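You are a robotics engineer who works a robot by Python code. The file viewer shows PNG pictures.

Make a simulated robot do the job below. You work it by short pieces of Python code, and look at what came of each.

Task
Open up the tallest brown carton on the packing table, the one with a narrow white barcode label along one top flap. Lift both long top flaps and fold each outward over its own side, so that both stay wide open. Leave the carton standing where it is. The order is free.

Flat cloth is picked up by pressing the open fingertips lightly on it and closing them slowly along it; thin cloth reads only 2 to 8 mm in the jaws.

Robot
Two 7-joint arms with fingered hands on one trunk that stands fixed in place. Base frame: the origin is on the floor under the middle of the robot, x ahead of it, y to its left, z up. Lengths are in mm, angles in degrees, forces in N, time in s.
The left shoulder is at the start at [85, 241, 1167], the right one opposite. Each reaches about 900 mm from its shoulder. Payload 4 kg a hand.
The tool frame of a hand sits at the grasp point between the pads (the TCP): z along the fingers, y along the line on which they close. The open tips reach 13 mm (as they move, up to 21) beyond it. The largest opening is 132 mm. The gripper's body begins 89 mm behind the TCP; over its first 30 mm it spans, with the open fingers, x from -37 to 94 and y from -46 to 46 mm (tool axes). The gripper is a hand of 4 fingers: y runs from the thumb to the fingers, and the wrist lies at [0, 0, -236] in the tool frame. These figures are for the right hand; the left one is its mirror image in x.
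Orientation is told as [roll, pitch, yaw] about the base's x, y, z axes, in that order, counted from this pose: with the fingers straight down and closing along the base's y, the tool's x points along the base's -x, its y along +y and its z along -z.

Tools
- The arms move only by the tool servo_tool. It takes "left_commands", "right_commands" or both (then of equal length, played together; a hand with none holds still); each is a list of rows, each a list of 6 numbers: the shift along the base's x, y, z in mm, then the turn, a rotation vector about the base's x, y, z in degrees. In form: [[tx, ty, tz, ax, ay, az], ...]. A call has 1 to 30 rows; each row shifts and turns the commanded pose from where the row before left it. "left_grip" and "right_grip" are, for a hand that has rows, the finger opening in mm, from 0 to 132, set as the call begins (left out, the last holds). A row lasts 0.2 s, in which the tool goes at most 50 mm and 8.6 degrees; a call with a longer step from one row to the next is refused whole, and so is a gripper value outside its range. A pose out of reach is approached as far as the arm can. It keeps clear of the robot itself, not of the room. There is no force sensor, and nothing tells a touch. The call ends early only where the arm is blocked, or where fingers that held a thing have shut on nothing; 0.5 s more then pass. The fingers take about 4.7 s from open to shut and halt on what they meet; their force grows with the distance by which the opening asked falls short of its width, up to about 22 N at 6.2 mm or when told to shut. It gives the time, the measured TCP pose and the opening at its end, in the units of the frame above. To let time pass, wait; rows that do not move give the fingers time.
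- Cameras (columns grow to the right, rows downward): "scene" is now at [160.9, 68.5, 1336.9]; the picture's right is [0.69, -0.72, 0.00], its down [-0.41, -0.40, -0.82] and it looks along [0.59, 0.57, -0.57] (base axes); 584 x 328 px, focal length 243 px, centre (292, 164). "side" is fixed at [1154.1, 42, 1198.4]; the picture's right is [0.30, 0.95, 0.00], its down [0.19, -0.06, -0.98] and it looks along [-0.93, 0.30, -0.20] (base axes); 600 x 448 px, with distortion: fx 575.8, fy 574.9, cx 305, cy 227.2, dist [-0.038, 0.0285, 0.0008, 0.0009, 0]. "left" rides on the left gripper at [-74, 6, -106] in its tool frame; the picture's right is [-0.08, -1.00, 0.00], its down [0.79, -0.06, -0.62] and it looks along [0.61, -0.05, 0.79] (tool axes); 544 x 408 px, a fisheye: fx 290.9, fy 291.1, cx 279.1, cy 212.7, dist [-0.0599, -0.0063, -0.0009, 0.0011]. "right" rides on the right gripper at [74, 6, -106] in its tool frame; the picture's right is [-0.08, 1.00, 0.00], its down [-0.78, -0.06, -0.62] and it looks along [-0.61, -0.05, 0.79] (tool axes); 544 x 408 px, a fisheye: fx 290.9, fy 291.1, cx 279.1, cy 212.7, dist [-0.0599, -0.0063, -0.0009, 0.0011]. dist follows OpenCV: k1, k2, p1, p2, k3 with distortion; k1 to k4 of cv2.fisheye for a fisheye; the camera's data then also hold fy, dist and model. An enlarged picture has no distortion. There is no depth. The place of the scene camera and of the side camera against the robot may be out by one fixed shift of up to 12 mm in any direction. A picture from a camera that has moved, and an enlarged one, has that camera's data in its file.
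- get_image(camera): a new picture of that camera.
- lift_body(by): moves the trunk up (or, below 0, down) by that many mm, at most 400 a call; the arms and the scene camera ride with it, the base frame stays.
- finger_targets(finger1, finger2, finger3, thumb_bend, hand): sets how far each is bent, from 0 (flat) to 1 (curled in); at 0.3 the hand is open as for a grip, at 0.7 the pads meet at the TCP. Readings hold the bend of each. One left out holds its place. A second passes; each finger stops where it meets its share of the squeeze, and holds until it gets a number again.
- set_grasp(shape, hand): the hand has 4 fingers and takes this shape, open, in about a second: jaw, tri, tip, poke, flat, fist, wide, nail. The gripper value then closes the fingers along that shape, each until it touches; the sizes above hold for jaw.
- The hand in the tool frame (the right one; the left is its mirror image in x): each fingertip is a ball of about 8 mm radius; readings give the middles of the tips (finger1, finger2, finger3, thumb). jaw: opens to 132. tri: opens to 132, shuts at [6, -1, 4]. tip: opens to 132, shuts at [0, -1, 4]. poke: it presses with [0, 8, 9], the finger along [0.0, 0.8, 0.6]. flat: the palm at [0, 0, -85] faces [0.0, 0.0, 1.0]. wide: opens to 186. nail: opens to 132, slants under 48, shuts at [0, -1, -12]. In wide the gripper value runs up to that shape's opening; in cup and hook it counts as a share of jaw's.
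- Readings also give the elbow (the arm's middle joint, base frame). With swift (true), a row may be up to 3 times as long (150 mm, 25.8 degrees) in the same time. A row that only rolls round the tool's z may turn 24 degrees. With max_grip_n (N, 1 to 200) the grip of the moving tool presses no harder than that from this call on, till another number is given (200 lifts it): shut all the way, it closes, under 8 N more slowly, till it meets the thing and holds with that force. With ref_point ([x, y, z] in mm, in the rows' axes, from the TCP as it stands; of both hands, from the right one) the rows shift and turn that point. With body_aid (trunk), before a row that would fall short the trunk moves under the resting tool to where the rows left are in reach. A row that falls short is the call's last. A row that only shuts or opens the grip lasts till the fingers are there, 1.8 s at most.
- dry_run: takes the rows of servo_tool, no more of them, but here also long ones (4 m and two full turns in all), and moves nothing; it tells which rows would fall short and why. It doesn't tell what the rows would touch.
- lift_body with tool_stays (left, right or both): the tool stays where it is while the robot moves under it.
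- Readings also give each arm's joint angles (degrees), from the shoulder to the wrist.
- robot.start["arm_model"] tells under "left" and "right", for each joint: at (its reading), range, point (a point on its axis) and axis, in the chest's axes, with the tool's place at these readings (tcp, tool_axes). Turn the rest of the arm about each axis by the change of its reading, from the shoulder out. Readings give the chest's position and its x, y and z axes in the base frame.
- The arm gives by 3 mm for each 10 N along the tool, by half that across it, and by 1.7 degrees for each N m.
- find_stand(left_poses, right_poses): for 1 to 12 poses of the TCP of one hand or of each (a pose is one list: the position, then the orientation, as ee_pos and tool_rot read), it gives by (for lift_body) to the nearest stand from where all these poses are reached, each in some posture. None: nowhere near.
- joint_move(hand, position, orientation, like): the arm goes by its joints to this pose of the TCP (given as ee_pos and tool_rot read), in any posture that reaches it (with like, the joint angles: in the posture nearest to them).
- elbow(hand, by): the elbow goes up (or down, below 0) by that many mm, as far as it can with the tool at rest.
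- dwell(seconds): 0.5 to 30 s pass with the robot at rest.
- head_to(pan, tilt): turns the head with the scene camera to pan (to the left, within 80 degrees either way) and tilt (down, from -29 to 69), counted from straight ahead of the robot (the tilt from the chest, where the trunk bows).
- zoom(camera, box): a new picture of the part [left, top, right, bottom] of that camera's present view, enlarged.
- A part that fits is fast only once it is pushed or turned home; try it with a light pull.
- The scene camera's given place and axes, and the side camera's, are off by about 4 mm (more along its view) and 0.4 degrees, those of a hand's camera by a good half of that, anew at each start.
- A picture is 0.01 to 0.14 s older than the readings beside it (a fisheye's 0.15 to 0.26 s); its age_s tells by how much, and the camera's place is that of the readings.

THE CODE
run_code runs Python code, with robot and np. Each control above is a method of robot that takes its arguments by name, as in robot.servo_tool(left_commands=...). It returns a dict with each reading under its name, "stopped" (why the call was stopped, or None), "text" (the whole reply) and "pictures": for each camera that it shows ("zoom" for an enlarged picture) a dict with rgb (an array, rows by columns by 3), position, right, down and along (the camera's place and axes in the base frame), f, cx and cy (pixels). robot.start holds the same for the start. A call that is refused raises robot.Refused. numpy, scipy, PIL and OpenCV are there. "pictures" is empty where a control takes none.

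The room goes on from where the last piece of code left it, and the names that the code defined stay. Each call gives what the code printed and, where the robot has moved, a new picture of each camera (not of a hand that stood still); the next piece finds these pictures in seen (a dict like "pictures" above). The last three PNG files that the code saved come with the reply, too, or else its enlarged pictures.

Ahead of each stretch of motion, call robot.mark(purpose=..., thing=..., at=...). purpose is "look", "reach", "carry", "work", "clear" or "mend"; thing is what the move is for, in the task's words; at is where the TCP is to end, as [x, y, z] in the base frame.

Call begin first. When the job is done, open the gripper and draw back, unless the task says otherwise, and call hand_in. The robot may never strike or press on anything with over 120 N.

Request:
begin()

```text
The code runs in /workdir/runs/start0.
time: 0.0
left_ee_pos: [358.3, 414.1, 1105.9]
left_tool_rot: [0.0, 0.0, 0.0]
left_gripper_width: 132.1
left_shape: jaw
left_bend: [0.3, 0.3, 0.3, 0.3]
left_fingertips: [[-24.0, 74.7, 4.6], [-0.4, 74.2, 5.0], [23.0, 74.5, 5.1], [0.3, -75.2, 4.2]]
left_joint angles: [169.5, -15.9, -49.0, 123.1, 28.2, -59.6, 28.5]
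left_elbow: [209.4, 168.0, 1480.9]
right_ee_pos: [459.6, 27.7, 1159.5]
right_tool_rot: [-0.1, 0.1, 0.0]
right_gripper_width: 132.2
right_shape: jaw
right_bend: [0.3, 0.3, 0.3, 0.3]
right_fingertips: [[23.6, 74.1, 4.5], [-0.4, 74.3, 4.1], [-23.0, 74.2, 5.0], [0.0, -75.5, 4.4]]
right_joint angles: [160.9, -1.5, 48.2, 88.8, -19.6, -72.5, -38.6]
right_elbow: [259.0, -210.6, 1464.7]
trunk travel left (down, up): [-181.0, 170.0]
chest position: [65.7, -0.3, 1168.3]
chest axes: [[0.9909, 0.0, -0.1349], [0.0, 1.0, 0.0], [0.1349, 0.0, 0.9909]]
head pan, tilt: [43.8, 35.1]
at 0 s; pictures: scene, right, left, side
```

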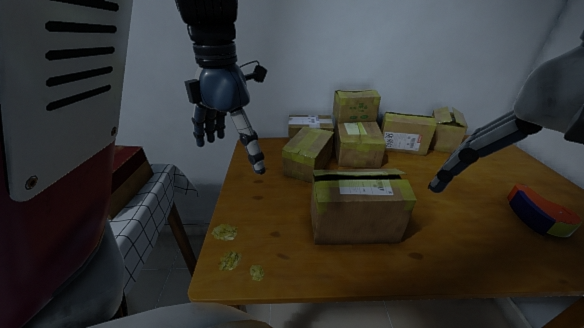

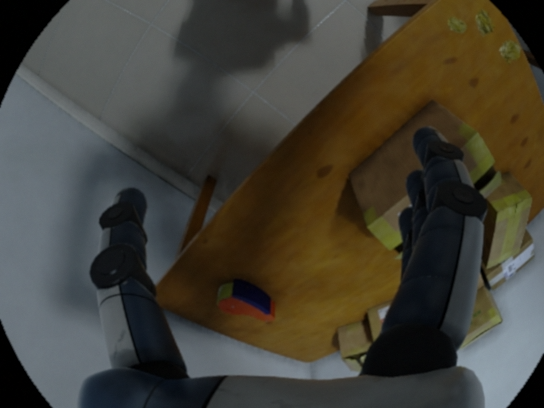

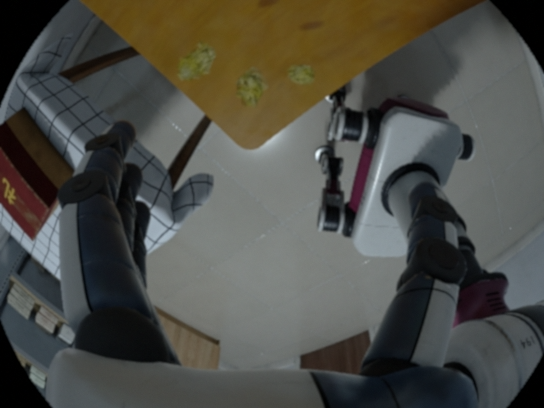

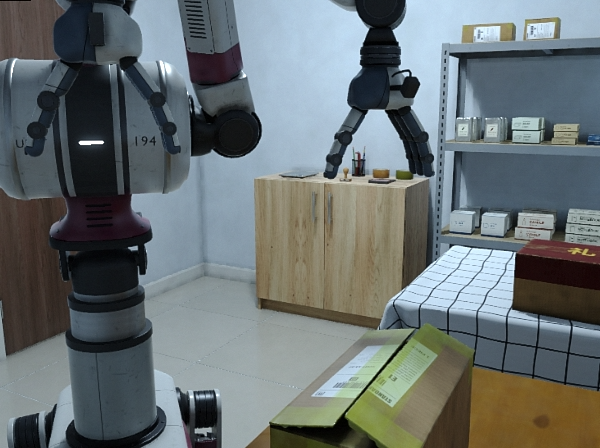

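```python
from PIL import Image
import cv2
S=robot.start
for k,p in S['pictures'].items():
    print(k,{a:b for a,b in p.items() if a!='rgb'})
print(S['arm_model'])
z1=robot.zoom(camera='scene',box=[270,80,480,260])
z2=robot.zoom(camera='side',box=[250,290,500,448])
z3=robot.zoom(camera='scene',box=[300,155,430,255])
print(z1['text'])
for z in (z1,z2,z3): print({a:b for a,b in z['pictures']['zoom'].items() if a!='rgb'}, z['pictures']['zoom']['rgb'].shape)
```

```text
scene {'position': array([ 160.9,   68.5, 1336.9]), 'right': array([ 0.6923, -0.7216,  0.    ]), 'down': array([-0.4147, -0.3979, -0.8184]), 'along': array([ 0.5905,  0.5666, -0.5747]), 'f': 243.0, 'cx': 292.0, 'cy': 164.0, 'age_s': 0.102}
right {'position': array([ 385.5,   32.9, 1264.4]), 'right': array([0.0784, 0.9969, 0.    ]), 'down': array([ 0.7841, -0.0616,  0.6175]), 'along': array([ 0.6157, -0.0484, -0.7865]), 'f': 290.9, 'cx': 279.1, 'cy': 212.7, 'fy': 291.1, 'dist': array([-0.0599, -0.0063, -0.0009,  0.0011]), 'model': 'fisheye', 'age_s': 0.218}
left {'position': array([ 432.5,  420.8, 1211.5]), 'right': array([ 7.74e-02, -9.97e-01, -9.00e-04]), 'down': array([-0.7849, -0.0615,  0.6166]), 'along': array([-0.6147, -0.0471, -0.7873]), 'f': 290.9, 'cx': 279.1, 'cy': 212.7, 'fy': 291.1, 'dist': array([-0.0599, -0.0063, -0.0009,  0.0011]), 'model': 'fisheye', 'age_s': 0.213}
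side {'position': array([1154.1,   42. , 1198.4]), 'right': array([0.3049, 0.9524, 0.    ]), 'down': array([ 0.194 , -0.0621, -0.979 ]), 'along': array([-0.9324,  0.2985, -0.2037]), 'f': 575.8, 'cx': 305.0, 'cy': 227.2, 'fy': 574.9, 'dist': array([-0.038 ,  0.0285,  0.0008,  0.0009,  0.    ]), 'model': 'radial', 'age_s': 0.092}
{'left': {'at': [169.5, -15.95, -49.02, 123.07, 28.2, -59.64, 28.51], 'range': [[-66.0, 170.0], [-23.0, 147.0], [-147.0, 147.0], [2.0, 144.0], [-164.0, 164.0], [-115.0, 115.0], [-172.0, 172.0]], 'point': [[20.0, 170.2, 0.0], [20.0, 241.2, 0.0], [38.1, 212.9, 97.3], [100.9, 169.0, 327.0], [165.0, 250.9, 307.4], [267.7, 414.2, 211.5], [275.1, 414.2, 157.0]], 'axis': [[0.0, -1.0, 0.0], [-0.9832, 0.0, 0.1823], [-0.1753, 0.2747, -0.9454], [-0.7094, 0.6306, 0.3148], [-0.4764, -0.7582, 0.4451], [0.8706, -0.4774, 0.1187], [-0.1351, 0.0, 0.9908]], 'slides': [False, False, False, False, False, False, False], 'tcp': [299.6, 414.2, -22.7], 'tool_axes': [[-0.9908, 0.0001, -0.1351], [0.0001, 1.0, 0.0], [0.1351, 0.0, -0.9908]]}, 'right': {'at': [160.92, -1.54, 48.19, 88.84, -19.64, -72.49, -38.59], 'range': [[-66.0, 170.0], [-23.0, 147.0], [-147.0, 147.0], [2.0, 144.0], [-164.0, 164.0], [-115.0, 115.0], [-172.0, 172.0]], 'point': [[20.0, -170.2, 0.0], [20.0, -241.2, 0.0], [53.7, -238.4, 97.3], [151.2, -209.3, 317.0], [224.6, -133.4, 323.8], [360.3, 27.2, 276.9], [367.7, 27.2, 222.4]], 'axis': [[0.0, -1.0, 0.0], [0.945, 0.0, -0.327], [0.3269, 0.0269, 0.9447], [-0.7102, 0.6664, 0.2267], [0.6299, 0.7455, -0.2179], [0.7745, -0.6237, 0.1055], [0.135, 0.0001, -0.9908]], 'slides': [False, False, False, False, False, False, False], 'tcp': [392.2, 27.2, 42.7], 'tool_axes': [[-0.9908, 0.0, -0.135], [-0.0001, 1.0, 0.0001], [0.135, 0.0001, -0.9908]]}}
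1.82 times; it has an f, cx and cy of its own
{'position': array([ 160.9,   68.5, 1336.9]), 'right': array([ 0.6923, -0.7216,  0.    ]), 'down': array([-0.4147, -0.3979, -0.8184]), 'along': array([ 0.5905,  0.5666, -0.5747]), 'f': 442.7, 'cx': 140.8, 'cy': 153.1, 'age_s': 0.102} (328, 584, 3)
{'position': array([1154.1,   42. , 1198.4]), 'right': array([0.3049, 0.9524, 0.    ]), 'down': array([ 0.194 , -0.0621, -0.979 ]), 'along': array([-0.9324,  0.2985, -0.2037]), 'f': 1373.5, 'cx': 131.9, 'cy': -103.2, 'age_s': 0.092} (447, 600, 3)
{'position': array([ 160.9,   68.5, 1336.9]), 'right': array([ 0.6923, -0.7216,  0.    ]), 'down': array([-0.4147, -0.3979, -0.8184]), 'along': array([ 0.5905,  0.5666, -0.5747]), 'f': 796.9, 'cx': 52.6, 'cy': 29.5, 'age_s': 0.102} (328, 584, 3)
at 0 s; pictures: 002_zoom.png, 003_zoom.png, 004_zoom.png
```

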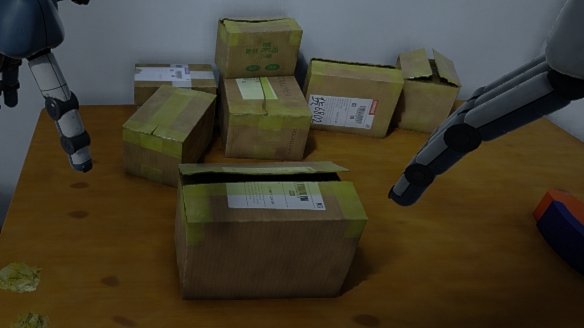

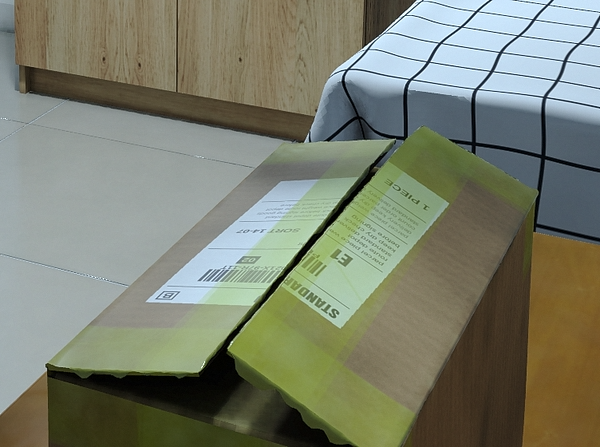

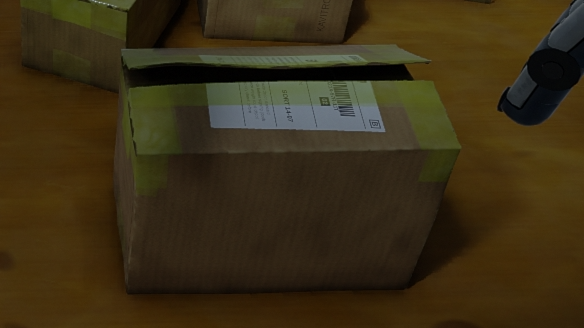

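```python
def save(p,name,s=2,gamma=1.0):
    a=p['rgb'] if isinstance(p,dict) else p
    a=(255*(a/255.)**gamma).astype(np.uint8)
    a=cv2.resize(a,None,fx=s,fy=s,interpolation=cv2.INTER_CUBIC)
    Image.fromarray(a).save(name)
Zs=z3['pictures']['zoom']; Zd=z2['pictures']['zoom']
z4=robot.zoom(camera='right',box=[330,80,544,280]); Zr=z4['pictures']['zoom']
print({a:b for a,b in Zr.items() if a!='rgb'})
save(Zs,'a.png',2,0.6);save(Zd,'b.png',2,0.8);save(Zr,'c.png',2,0.6)
```

```text
{'position': array([ 385.5,   32.9, 1264.4]), 'right': array([0.0784, 0.9969, 0.    ]), 'down': array([ 0.7841, -0.0616,  0.6175]), 'along': array([ 0.6157, -0.0484, -0.7865]), 'f': 335.3, 'cx': -59.9, 'cy': 357.7, 'age_s': 0.218}
at 0 s; pictures: a.png, b.png, c.png
```

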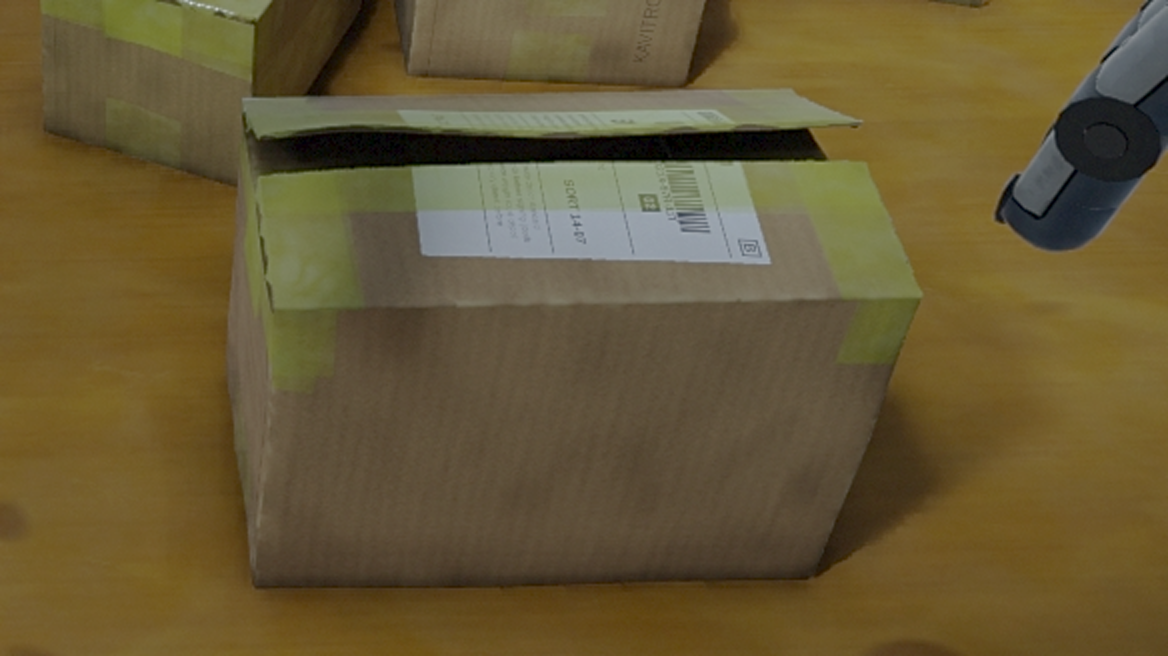

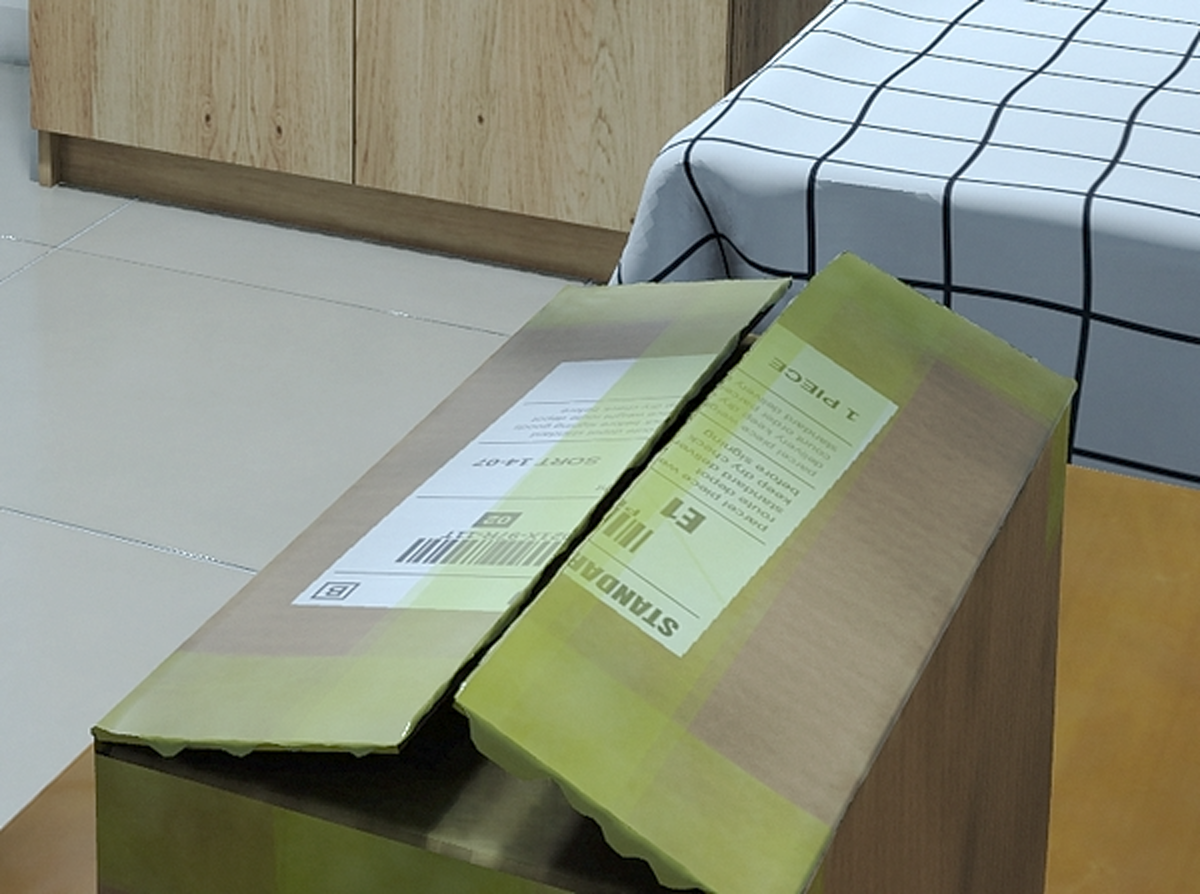

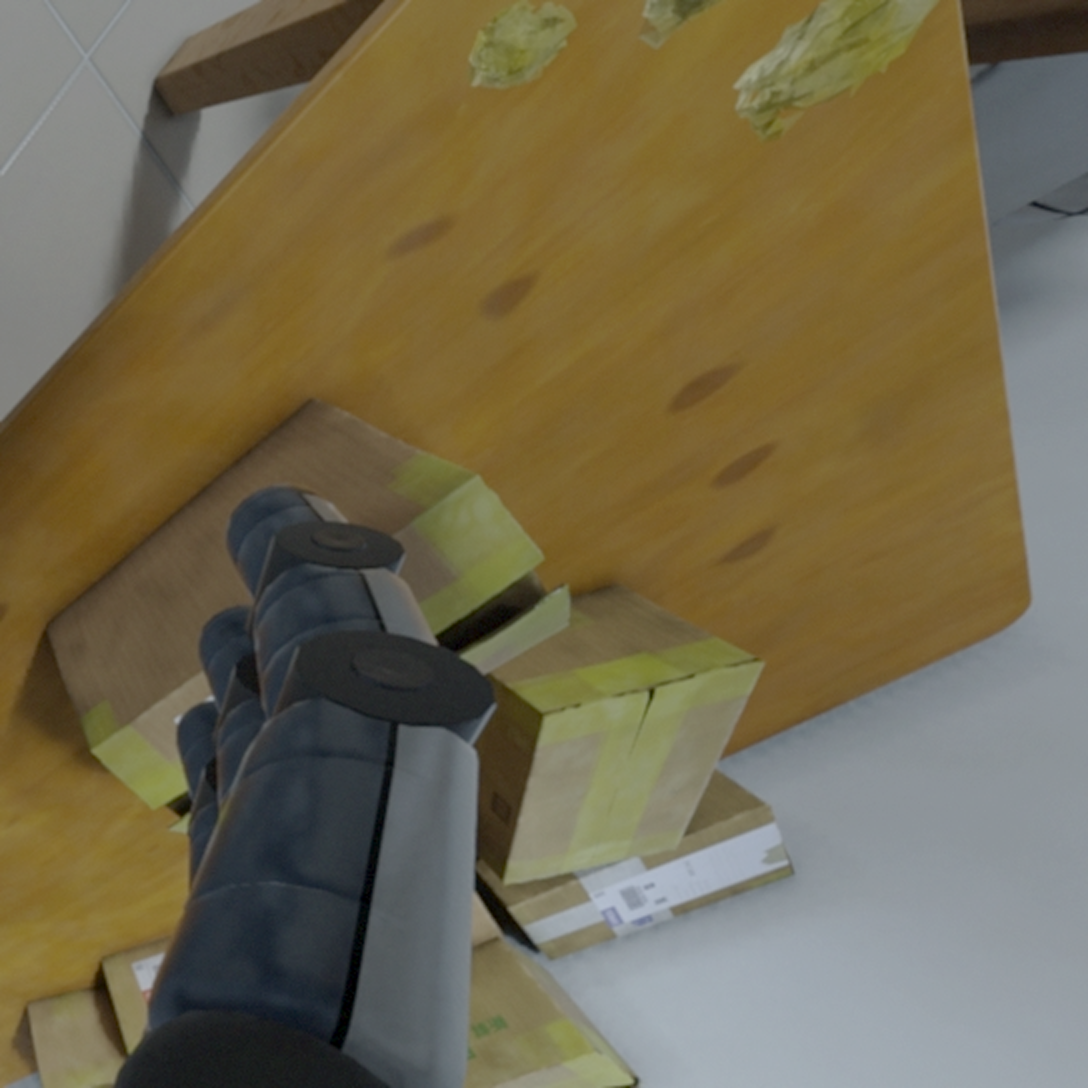

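```python
def ray(p,u,v,s=1):
    u=(u+0.5)/s-0.5; v=(v+0.5)/s-0.5
    fy=p.get('fy',p['f'])
    if 'dist' in p:
        K=np.array([[p['f'],0,p['cx']],[0,fy,p['cy']],[0,0,1.]])
        pt=np.array([[[u,v]]],float)
        x,y=(cv2.fisheye.undistortPoints(pt,K,np.array(p['dist'],float)) if p['model']=='fisheye' else cv2.undistortPoints(pt,K,np.array(p['dist'],float)))[0,0]
    else: x=(u-p['cx'])/p['f']; y=(v-p['cy'])/fy
    d=p['along']+x*p['right']+y*p['down']
    return np.array(p['position'],float),d/np.linalg.norm(d)
def proj(p,X):
    X=np.atleast_2d(X)-p['position']
    c=np.stack([X@p['right'],X@p['down'],X@p['along']],1)
    fy=p.get('fy',p['f'])
    K=np.array([[p['f'],0,p['cx']],[0,fy,p['cy']],[0,0,1.]])
    if 'dist' in p:
        if p['model']=='fisheye':
            return cv2.fisheye.projectPoints(c[None],np.zeros(3),np.zeros(3),K,np.array(p['dist'],float))[0][0]
        return cv2.projectPoints(c,np.zeros(3),np.zeros(3),K,np.array(p['dist'],float))[0][:,0]
    return np.stack([c[:,0]/c[:,2]*p['f']+p['cx'],c[:,1]/c[:,2]*fy+p['cy']],1)
def tri(rs):
    A=np.zeros((3,3));b=np.zeros(3)
    for o,d in rs:
        M=np.eye(3)-np.outer(d,d);A+=M;b+=M@o
    X=np.linalg.solve(A,b)
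    return X,[round(float(np.linalg.norm(np.cross(X-o,d))),1) for o,d in rs]
np.set_printoptions(precision=1,suppress=True)
sc=dict(A1=(272,310),A2=(922,296),B1=(258,177),B2=(866,162),C1=(256,135),C2=(861,123),D1=(243,99),D2=(792,90),E1=(254,586),E2=(815,577))
sd=dict(A2=(93,730),A1=(567,287),B2=(402,745),B1=(791,279),C2=(457,700),C1=(846,252),D1=(1076,383))
rt=dict(A1=(478,476),A2=(92,750),B1=(543,556),B2=(153,808),C1=(568,586),C2=(170,829),E1=(312,398),E2=(47,627))
P={}
for k in sc:
    rs=[ray(c,*d[k],2) for c,d in ((Zs,sc),(Zd,sd),(Zr,rt)) if k in d]
    if len(rs)>1:
        P[k],e=tri(rs);print(k,P[k],e)
for a,b in ('A1','A2'),('B1','B2'),('C1','C2'),('A1','B1'),('A2','B2'),('C1','D1'),('A1','D1'),('B1','C1'),('B2','C2'),('A1','E1'),('A2','E2'):
    print(a,b,P[b]-P[a],np.linalg.norm(P[b]-P[a]).round(1))
```

```text
A1 [521.5 327.5 918.5] [4.5, 2.7, 2.8]
A2 [694.8 153.2 918.8] [2.5, 2.1, 1.5]
B1 [564.  370.7 932. ] [3.4, 2.5, 1.5]
B2 [740.4 197.6 933. ] [2.9, 2.8, 1.4]
C1 [575.3 380.5 942.7] [4.1, 1.8, 3.0]
C2 [748.2 205.7 945.1] [3.4, 1.8, 2.1]
D1 [614.7 421.2 917.7] [3.3, 3.3]
E1 [526.1 329.6 744.2] [2.9, 2.9]
E2 [702.  153.7 744. ] [3.4, 3.4]
A1 A2 [ 173.3 -174.3    0.3] 245.8
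B1 B2 [ 176.4 -173.1    1.1] 247.2
C1 C2 [ 172.9 -174.8    2.4] 245.8
A1 B1 [42.5 43.2 13.4] 62.1
A2 B2 [45.6 44.4 14.2] 65.2
C1 D1 [ 39.4  40.7 -25. ] 61.9
A1 D1 [93.1 93.7 -0.9] 132.1
B1 C1 [11.3  9.8 10.7] 18.4
B2 C2 [ 7.7  8.1 12. ] 16.4
A1 E1 [   4.5    2.1 -174.4] 174.4
A2 E2 [   7.2    0.5 -174.9] 175.0
at 0 s; pictures: none, as the robot has not moved
```

```python
h1=robot.zoom(camera='side',box=[0,0,220,165])['pictures']['zoom']
h2=robot.zoom(camera='side',box=[270,20,490,185])['pictures']['zoom']
h3=robot.zoom(camera='scene',box=[275,80,475,190])['pictures']['zoom']
save(h1,'a.png',2,0.6);save(h2,'b.png',2,0.6);save(h3,'c.png',2,0.6)
```

```text
at 0 s; pictures: a.png, b.png, c.png
```

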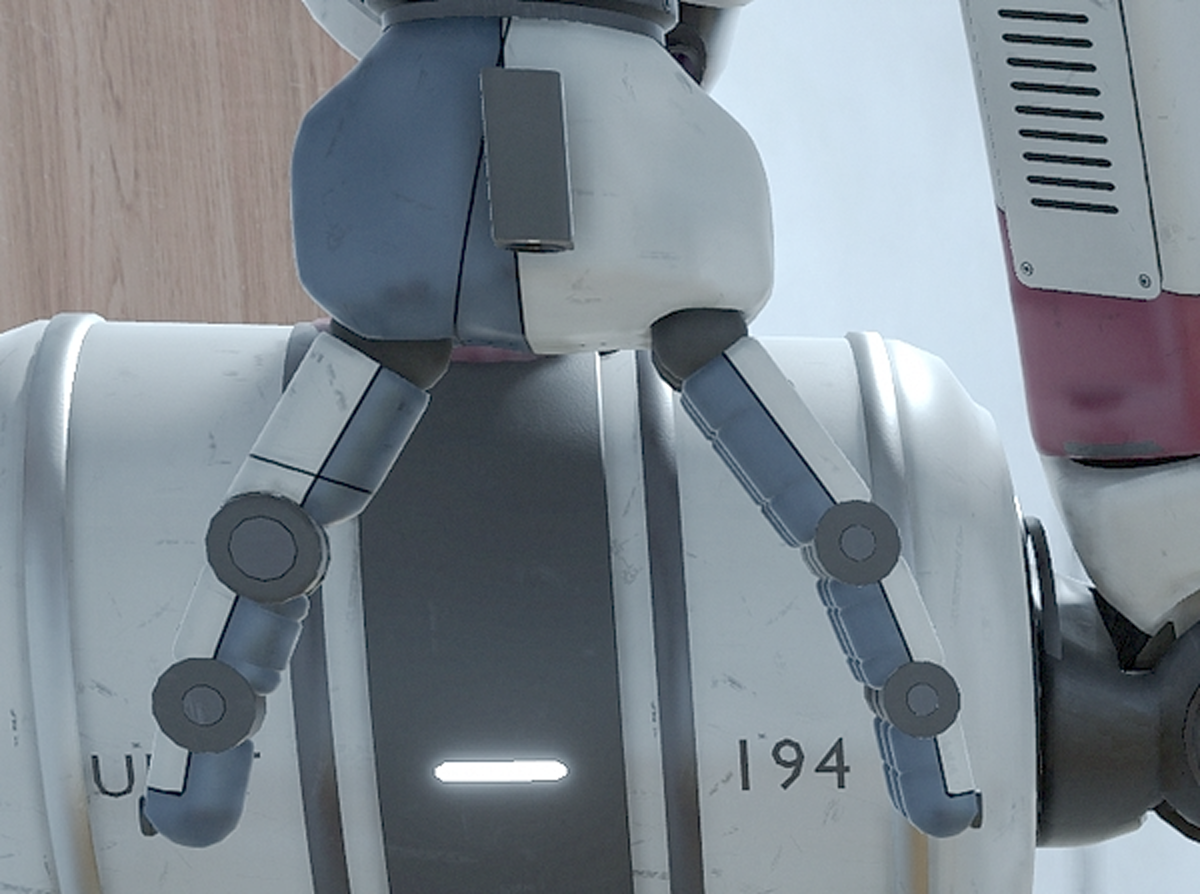

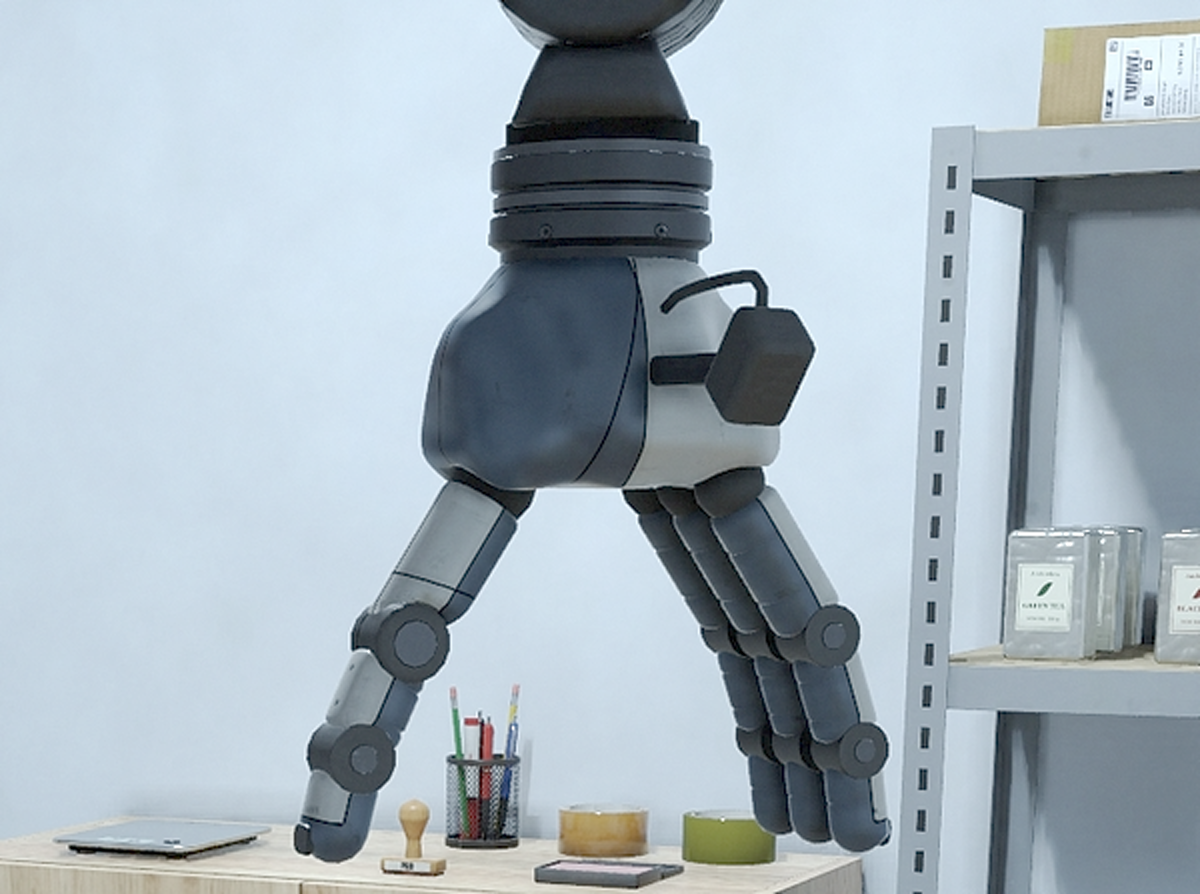

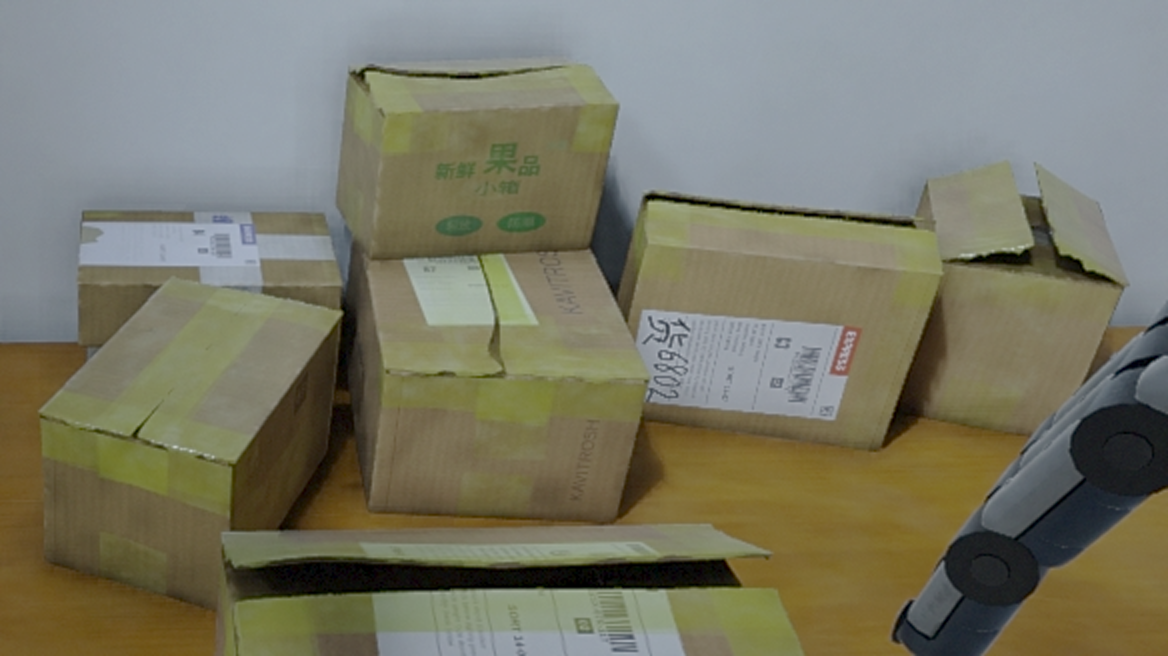

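```python
U=np.array([1,-1,0])/np.sqrt(2); N=np.array([1,1,0])/np.sqrt(2); Z=np.array([0,0,1.])
def unz(X): return np.array([X@U,X@N,X[2]])
def W(u,n,z): return u*U+n*N+z*Z
def onz(p,u,v,z,s=2):
    o,d=ray(p,u,v,s); return o+d*(z-o[2])/d[2]
for k in P: print(k,unz(P[k]))
def height(p,b,t):
    B=onz(p,*b,744); o,d=ray(p,*t,2)
    s=((B-o)[:2]@d[:2])/(d[:2]@d[:2]); return unz(B),round((o+s*d)[2]-744)
for nm,b,t in (('leftfront',(45,560),(40,412)),('leftfront2',(228,612),(232,462)),('mid',(370,510),(385,375)),('midr',(615,522),(648,380)),('express',(880,448),(941,272)),('right',(1030,435),(1120,287))):
    print(nm,height(h3,b,t))
print('shoulders',unz(np.array([85,241,1167.])),unz(np.array([85,-241,1167.])))
print('hands',unz(np.array(S['left_ee_pos'])),unz(np.array(S['right_ee_pos'])))
sp=S['pictures']['scene']
for q in ((188,299),(584,293),(240,138),(510,200),(560,235)): print(q,unz(onz(sp,*q,744,1)))
```

```text
A1 [137.2 600.4 918.5]
A2 [383.  599.6 918.8]
B1 [136.7 660.9 932. ]
B2 [383.9 663.3 933. ]
C1 [137.7 675.9 942.7]
C2 [383.6 674.5 945.1]
D1 [136.8 732.4 917.7]
E1 [138.9 605.  744.2]
E2 [387.8 605.1 744. ]
leftfront (array([ 43.8, 933.1, 744. ]), 119)
leftfront2 (array([163.8, 875.1, 744. ]), 117)
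mid (array([276.6, 987.2, 744. ]), 111)
midr (array([447.9, 969. , 744. ]), 116)
express (array([ 681.3, 1060.4,  744. ]), 147)
right (array([ 806.4, 1076.3,  744. ]), 131)
shoulders [-110.3  230.5 1167. ] [ 230.5 -110.3 1167. ]
hands [ -39.5  546.2 1105.9] [ 305.4  344.6 1159.5]
(188, 299) [-175.2  454.7  744. ]
(584, 293) [777.4 449.1 744. ]
(240, 138) [-172.9 1238.3  744. ]
(510, 200) [842.4 770.9 744. ]
(560, 235) [878.4 619.3 744. ]
at 0 s; pictures: none, as the robot has not moved
```

```python
from scipy.spatial.transform import Rotation as Ro, Slerp
R0=np.diag([-1.,1,-1])
def Rof(rpy): return Ro.from_euler('xyz',rpy,degrees=True).as_matrix()@R0
def ori(tilt,lean=0): return Rof([tilt,-lean,-45])
def pose(tip_unz,tilt,lean,tip):
    R=ori(tilt,lean); return W(*tip_unz)-R@np.array(tip,float),R
cmd=[np.array(S['left_ee_pos'],float),Rof(S['left_tool_rot'])]
def rows_of(poses,start=None):
    p,R=start or cmd; out=[]
    for q,Q in poses:
        out.append([float(x) for x in np.r_[q-p,Ro.from_matrix(Q@R.T).as_rotvec(degrees=True)]]); p,R=q,Q
    return out
TH=[0,-40,12]; FI=[0,38,13]
print(unz(ori(25,15)[:,2])*100)
plan=[pose((240,645,980),25,15,TH),pose((240,680,934),25,15,TH),pose((240,722,968),20,15,TH),pose((240,780,928),12,15,TH),pose((240,772,886),5,15,TH),
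      pose((250,780,1010),0,10,TH),pose((260,690,960),-25,0,FI),pose((260,675,910),-25,0,FI),pose((260,610,968),-15,0,FI),pose((260,560,886),-3,0,FI)]
r=robot.dry_run(left_commands=rows_of(plan)); print(r['text'])
```

```text
[ 23.5  42.3 -87.5]
left hand would fall short: row 6, 7 (row 6: the arm is stretched; short by 27.0 mm and 2.0 degrees; another posture of the arm reaches the last pose; with body_aid the robot looks for a place from which the rows are in reach)
left fingertips at the last pose, as now bent (base frame): [[622.0, 222.0, 893.0], [606.0, 238.0, 893.0], [590.0, 254.0, 893.0], [500.0, 132.0, 902.0]]
at 0 s; pictures: scene, side
```

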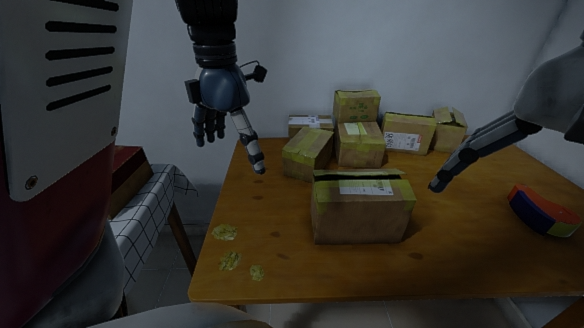

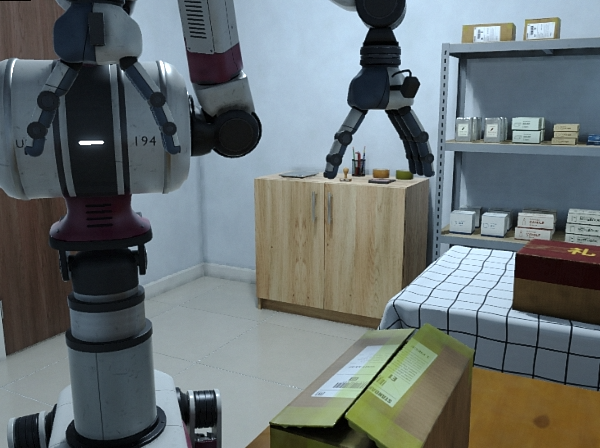

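```python
def ease(n):
    t=np.arange(1,n+1)/n; return t*t*(3-2*t)
def line(a,b,n):
    sl=Slerp([0,1],Ro.from_matrix([a[1],b[1]]))
    return [(a[0]+(b[0]-a[0])*t,sl(t).as_matrix()) for t in ease(n)]
last=None
def go(poses,**kw):
    global cmd,last
    r=robot.servo_tool(left_commands=rows_of(poses),**kw); last=r
    cmd=[poses[-1][0].copy(),poses[-1][1].copy()]
    p=np.array(r['left_ee_pos']);R=Rof(r['left_tool_rot'])
    print('stopped',r['stopped'],'t',r['time'],'err unz',unz(p-cmd[0]),'rot err',Ro.from_matrix(R@cmd[1].T).as_rotvec(degrees=True),'grip',r['left_gripper_width'])
    print('tips tool',r['left_fingertips'],'bend',r['left_bend'])
    print('tips unz',[unz(p+R@np.array(t)) for t in r['left_fingertips']])
    print('joints',r['left_joint angles'],'elbow',r['left_elbow'])
    return r
T=pose((240,648,968),25,15,TH)
robot.mark(purpose='reach',thing='far long top flap of the tallest carton',at=[float(x) for x in pose((240,680,934),25,15,TH)[0]])
r=go(line(cmd,T,15),left_grip=60)
print(r['text'])
```

```text
stopped None t 3.5 err unz [ 1.3  0.7 -0.1] rot err [ 0.1  0.2 -0.1] grip 59.5
tips tool [[-22.6, 37.9, 4.5], [0.8, 37.6, 4.4], [23.2, 38.0, 4.8], [-0.6, -38.5, 4.0]] bend [0.52, 0.52, 0.52, 0.52]
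tips unz [array([ 253. ,  716.1, 1012. ]), array([ 230.4,  715.8, 1005.9]), array([ 208.8,  716.4, 1000. ]), array([239.7, 646.6, 975.7])]
joints [149.4, -9.2, -15.2, 104.0, 42.2, -15.0, 7.0] elbow [318.2, 194.8, 1420.6]
time: 3.5
left_ee_pos: [646.3, 315.2, 994.7]
left_tool_rot: [24.9, -14.8, -45.1]
left_gripper_width: 59.5
left_shape: jaw
left_bend: [0.52, 0.52, 0.52, 0.52]
left_fingertips: [[-22.6, 37.9, 4.5], [0.8, 37.6, 4.4], [23.2, 38.0, 4.8], [-0.6, -38.5, 4.0]]
left_joint angles: [149.4, -9.2, -15.2, 104.0, 42.2, -15.0, 7.0]
left_elbow: [318.2, 194.8, 1420.6]
right_ee_pos: [459.8, 27.6, 1159.5]
right_tool_rot: [-0.1, 0.1, 0.0]
right_gripper_width: 132.2
right_shape: jaw
right_bend: [0.3, 0.3, 0.3, 0.3]
right_fingertips: [[23.6, 74.1, 4.5], [-0.4, 74.3, 4.1], [-23.0, 74.2, 5.0], [0.0, -75.5, 4.4]]
right_joint angles: [160.8, -1.6, 48.1, 88.9, -19.7, -72.4, -38.6]
right_elbow: [256.2, -208.6, 1463.6]
left joints allow a turn about the tool's z of: [270.0, -50.0]
trunk travel left (down, up): [-181.0, 170.0]
chest position: [64.3, 0.2, 1171.5]
chest axes: [[0.991, 0.0, -0.1337], [0.0, 1.0, 0.0001], [0.1337, -0.0001, 0.991]]
head pan, tilt: [43.8, 35.1]
at 4 s; pictures: scene, left, side
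```

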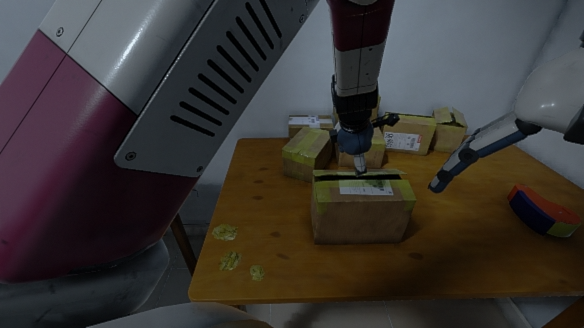

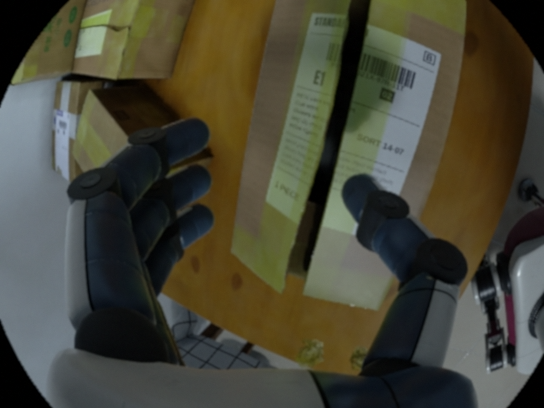

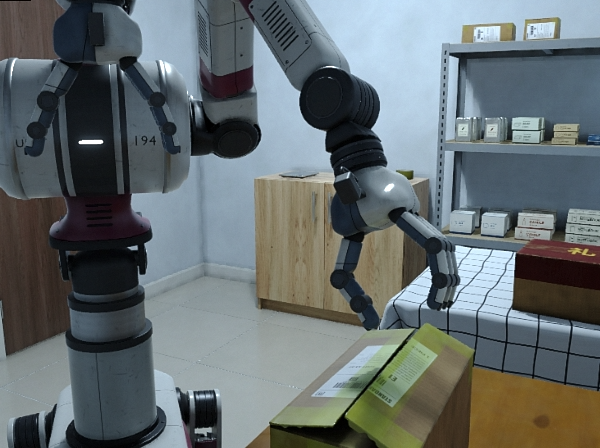

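```python
TH=[0,-38.8,4.2]; FI=[0,37.8,4.6]
def tips(r=None):
    r=r or last
    p=np.array(r['left_ee_pos']);R=Rof(r['left_tool_rot'])
    return np.array([p+R@np.array(t) for t in r['left_fingertips']])
def over(p,name,pts,s=2,g=0.7):
    a=(255*(p['rgb']/255.)**g).astype(np.uint8)
    a=cv2.resize(a,None,fx=s,fy=s,interpolation=cv2.INTER_CUBIC)
    for q in proj(p,np.array(pts)):
        if np.all(np.abs(q)<5000): cv2.circle(a,(int(round((q[0]+.5)*s-.5)),int(round((q[1]+.5)*s-.5))),3,(255,0,0),-1)
    Image.fromarray(a).save(name)
L1=robot.get_image(camera='left')['pictures']['left']
D1=robot.zoom(camera='side',box=[290,215,490,365])['pictures']['zoom']
S1=robot.zoom(camera='scene',box=[300,140,430,213])['pictures']['zoom']
pts=list(P.values())+list(tips())
over(L1,'a.png',pts,3);over(D1,'b.png',pts);over(S1,'c.png',pts)
```

```text
at 4 s; pictures: a.png, b.png, c.png
```

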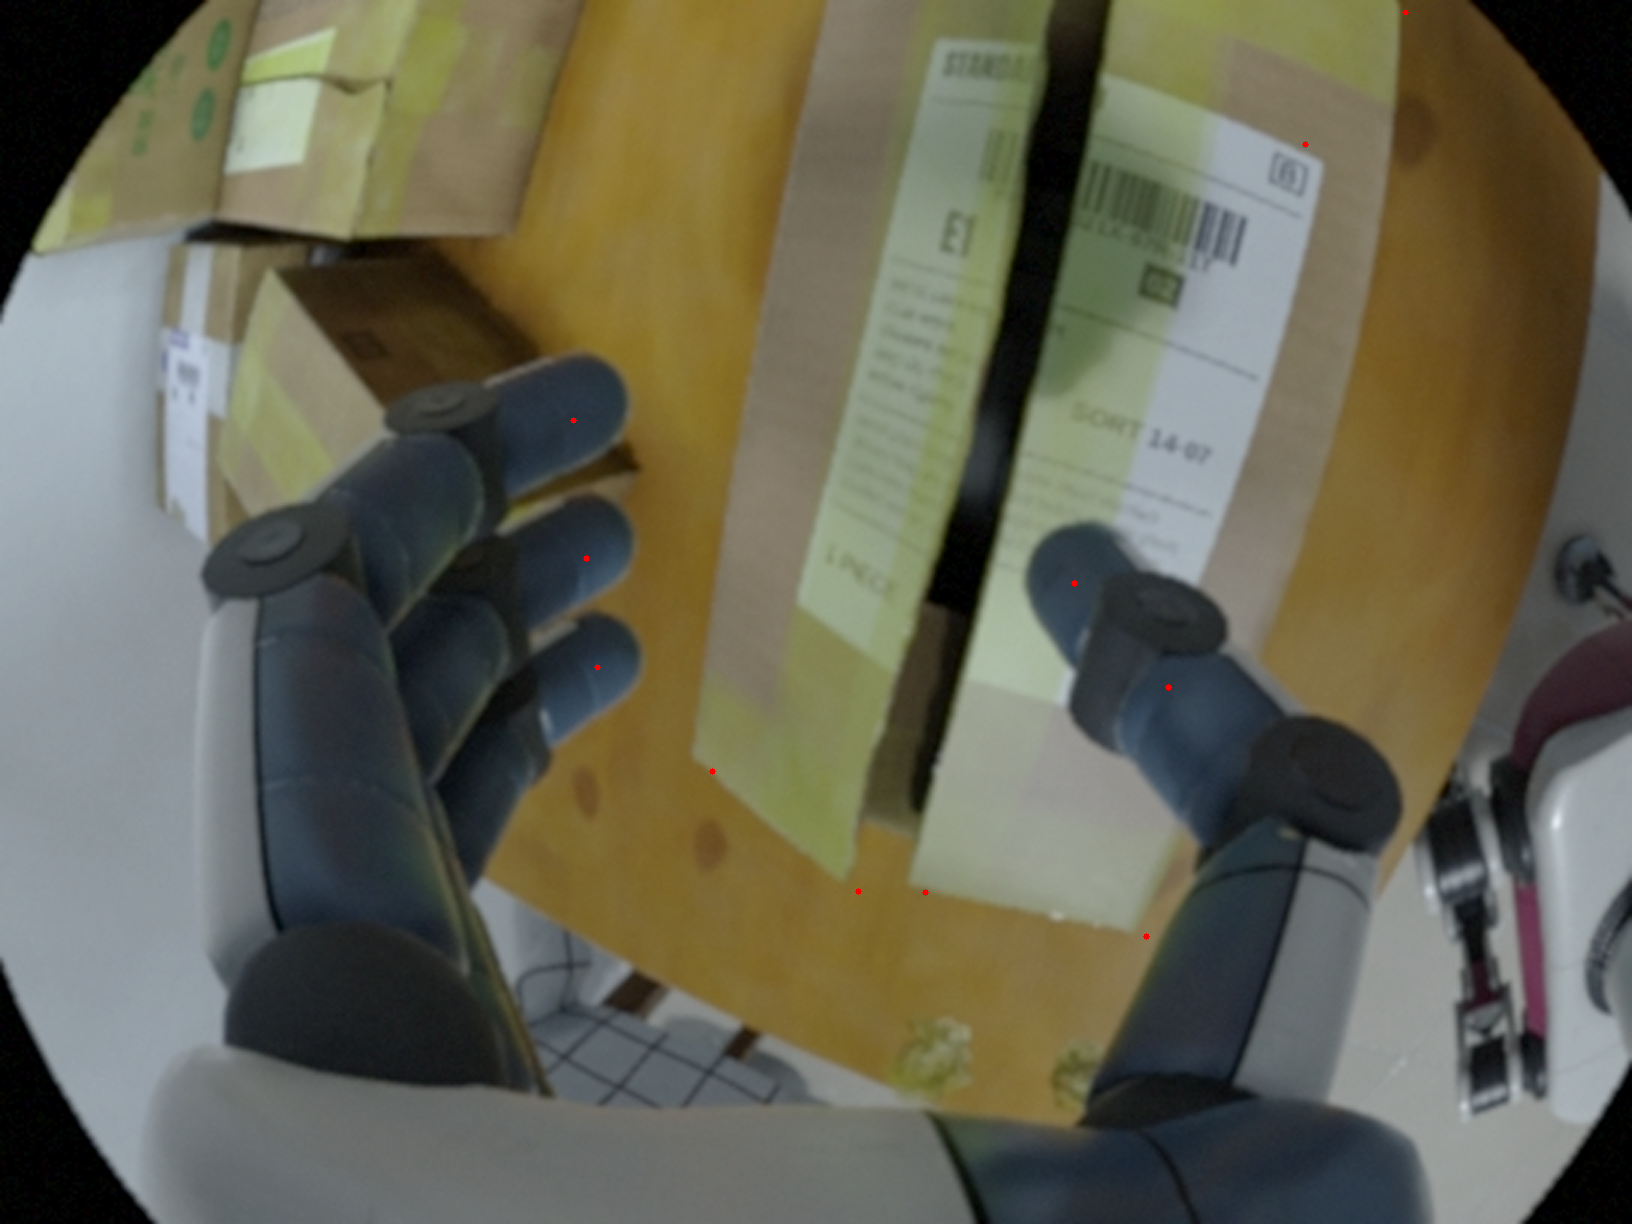

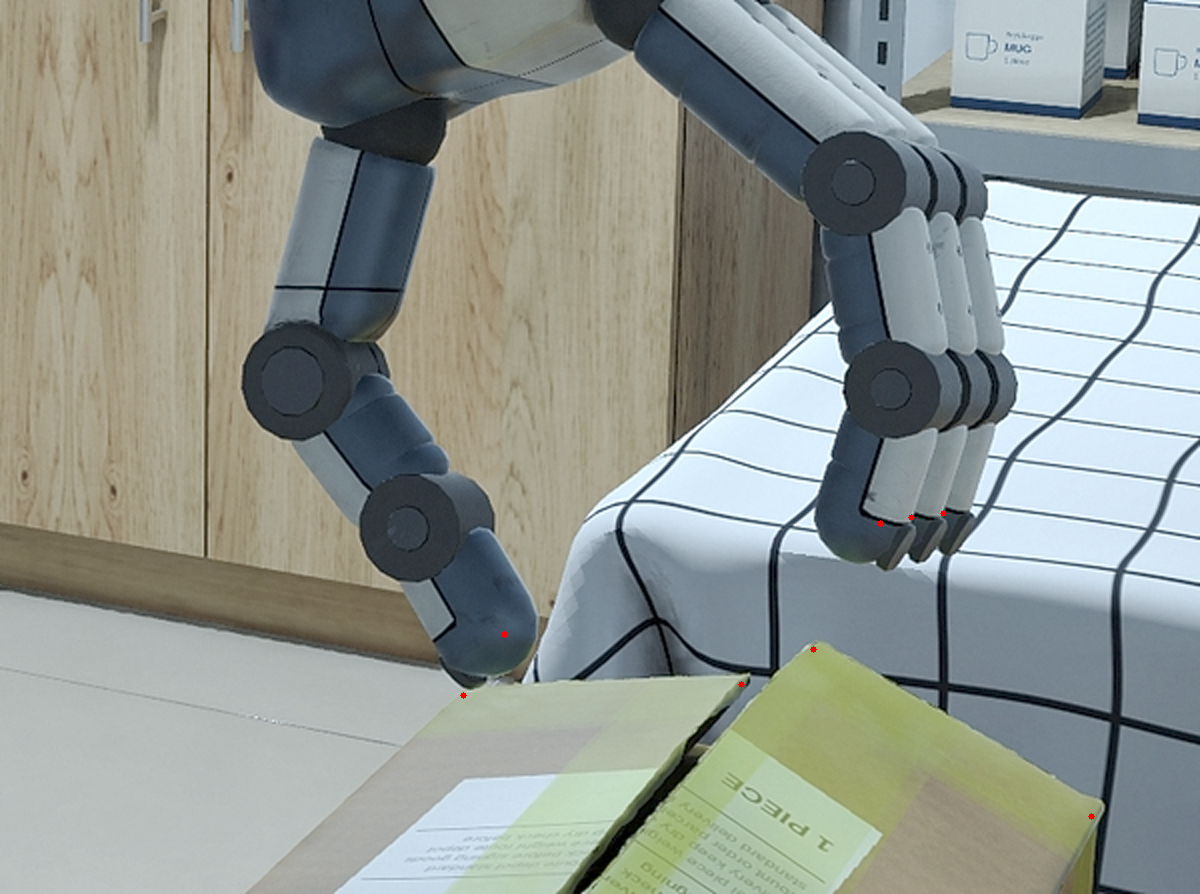

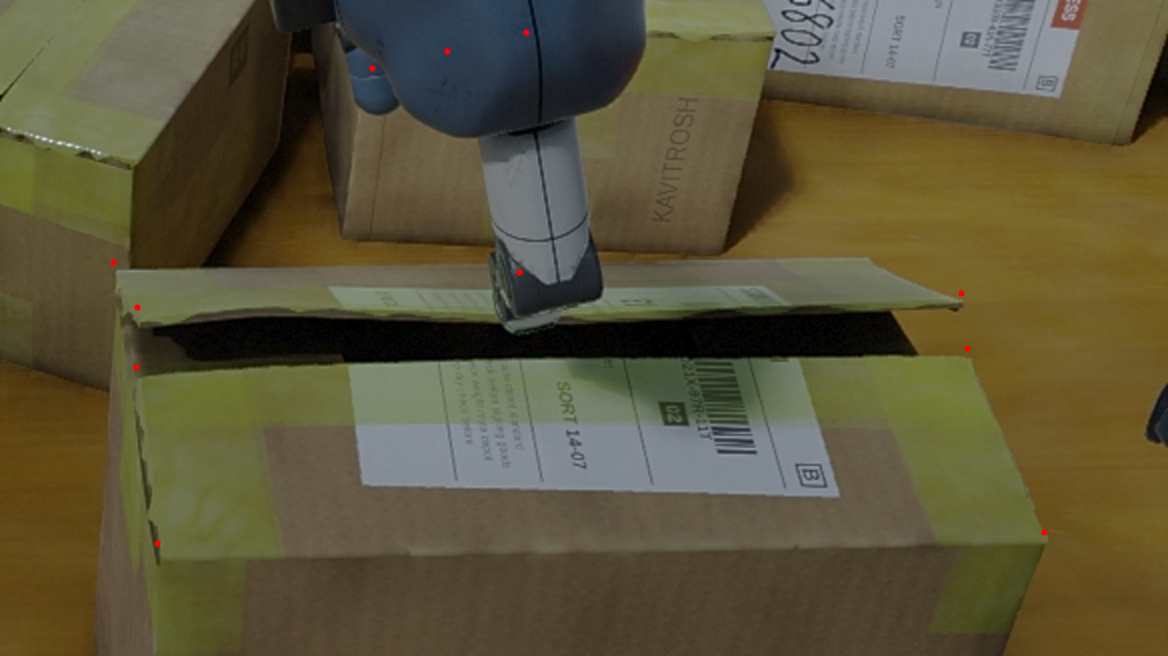

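```python
from scipy.optimize import least_squares
lf=dict(L1=(1323,160),L2=(937,40),L3=(797,603),D1=(694,752),C1=(848,879),B1=(909,884),A1=(1134,932),t0=(577,405),t1=(588,543),t2=(600,654),t3=(1080,574))
sd2=dict(sd,L1=(291,603),L2=(682,657),L3=(897,405)); sc2=dict(sc,L1=(771,264))
obs=[]
for ci,c,d,s in ((0,Zs,sc2,2),(1,Zd,sd2,2),(1,D1,dict(t3=(487,628),t0=(858,520)),2),(2,Zr,rt,2),(3,L1,lf,3)):
    for k,v in d.items(): obs.append((ci,k)+ray(c,*v,s))
names=[k for k in list(P)+['L1','L2','L3']]
tp={f't{i}':t for i,t in enumerate(tips())}
x0=np.r_[np.zeros(24),np.concatenate([tri([(o,d) for _,kk,o,d in obs if kk==k])[0] for k in names])]
def res(x):
    c=x[:24].reshape(4,6);X=dict(zip(names,x[24:].reshape(-1,3)));X.update(tp);out=[]
    for ci,k,o,d in obs:
        dd=Ro.from_rotvec(c[ci,3:],degrees=True).apply(d)
        out+=list(np.cross(X[k]-o-c[ci,:3],dd)/(1.0 if ci in(0,2) else .7))
    for ci,(a,b) in enumerate(((7,.4),(7,.4),(2.5,.3),(2.5,.3))): out+=list(c[ci,:3]/a)+list(c[ci,3:]/b)
    return np.array(out)
f=least_squares(res,x0); CO=f.x[:24].reshape(4,6); print(CO,f.cost)
Q=dict(zip(names,f.x[24:].reshape(-1,3)))
for k in Q: print(k,unz(Q[k]))
def fix(p,ci):
    p=dict(p);r=Ro.from_rotvec(CO[ci,3:],degrees=True);p['position']=p['position']+CO[ci,:3]
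    for k in('right','down','along'):p[k]=r.apply(p[k])
    return p
# finger joints in the tool frame
pp=np.array(last['left_ee_pos']);RR=Rof(last['left_tool_rot'])
for nm,q,x in (('thPIP',(293,381),-13),('thDIP',(407,528),-12),('thtip',(487,628),0),('nail',(470,686),0),('fPIP',(853,182),-33),('fDIP',(891,388),-32),('ftip',(858,520),-23),('fnail',(885,568),-23)):
    o,d=ray(fix(D1,1),*q,2);o=RR.T@(o-pp);d=RR.T@d;print(nm,o+d*(x-o[0])/d[0])
```

```text
Traceback (most recent call last):
  File "code9", line 17, in <module>
    f=least_squares(res,x0); CO=f.x[:24].reshape(4,6); print(CO,f.cost)
  File "code9", line 14, in res
    out+=list(np.cross(X[k]-o-c[ci,:3],dd)/(1.0 if ci in(0,2) else .7))
                       ~^^^
KeyError: 'D2'
at 4 s; pictures: none, as the robot has not moved
```

```python
obs=[o for o in obs if o[1]!='D2']
f=least_squares(res,x0); CO=f.x[:24].reshape(4,6); print(CO,f.cost)
Q=dict(zip(names,f.x[24:].reshape(-1,3)))
for k in Q: print(k,unz(Q[k]))
def fix(p,ci):
    p=dict(p);r=Ro.from_rotvec(CO[ci,3:],degrees=True);p['position']=p['position']+CO[ci,:3]
    for k in('right','down','along'):p[k]=r.apply(p[k])
    return p
pp=np.array(last['left_ee_pos']);RR=Rof(last['left_tool_rot'])
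for nm,q,x in (('thPIP',(293,381),-13),('thDIP',(407,528),-12),('thtip',(487,628),0),('nail',(470,686),0),('fPIP',(853,182),-33),('fDIP',(891,388),-32),('ftip',(858,520),-23),('fnail',(885,568),-23)):
    o,d=ray(fix(D1,1),*q,2);o=RR.T@(o-pp);d=RR.T@d;print(nm,o+d*(x-o[0])/d[0])
```

```text
[[ 3.5  3.   0.7  0.4 -0.1 -0.1]
 [ 4.6  0.3  2.7 -0.3 -0.1 -0.1]
 [-0.   1.7  0.8  0.  -0.   0.1]
 [-1.   1.5 -0.1  0.2 -0.   0.3]] 9.542821346488864
A1 [136.3 604.4 919.6]
A2 [382.9 603.3 919.6]
B1 [135.9 665.4 932.9]
B2 [383.7 667.3 933.9]
C1 [137.4 679.7 943.3]
C2 [383.5 678.4 945.9]
D1 [138.4 738.4 919.4]
E1 [138.  604.4 754.3]
E2 [382.9 603.8 754.4]
L1 [329.5 618.7 923.9]
L2 [333.4 702.5 934.9]
L3 [199.9 709.4 933. ]
thPIP [-13.  -56.4 -48.4]
thDIP [-12.  -43.7 -16.9]
thtip [  0.  -39.1   3.8]
nail [  0.  -45.5  12.8]
fPIP [-33.   56.8 -47.2]
fDIP [-32.   51.8 -13.5]
ftip [-23.   37.5   4.9]
fnail [-23.   39.3  13.6]
at 4 s; pictures: none, as the robot has not moved
```

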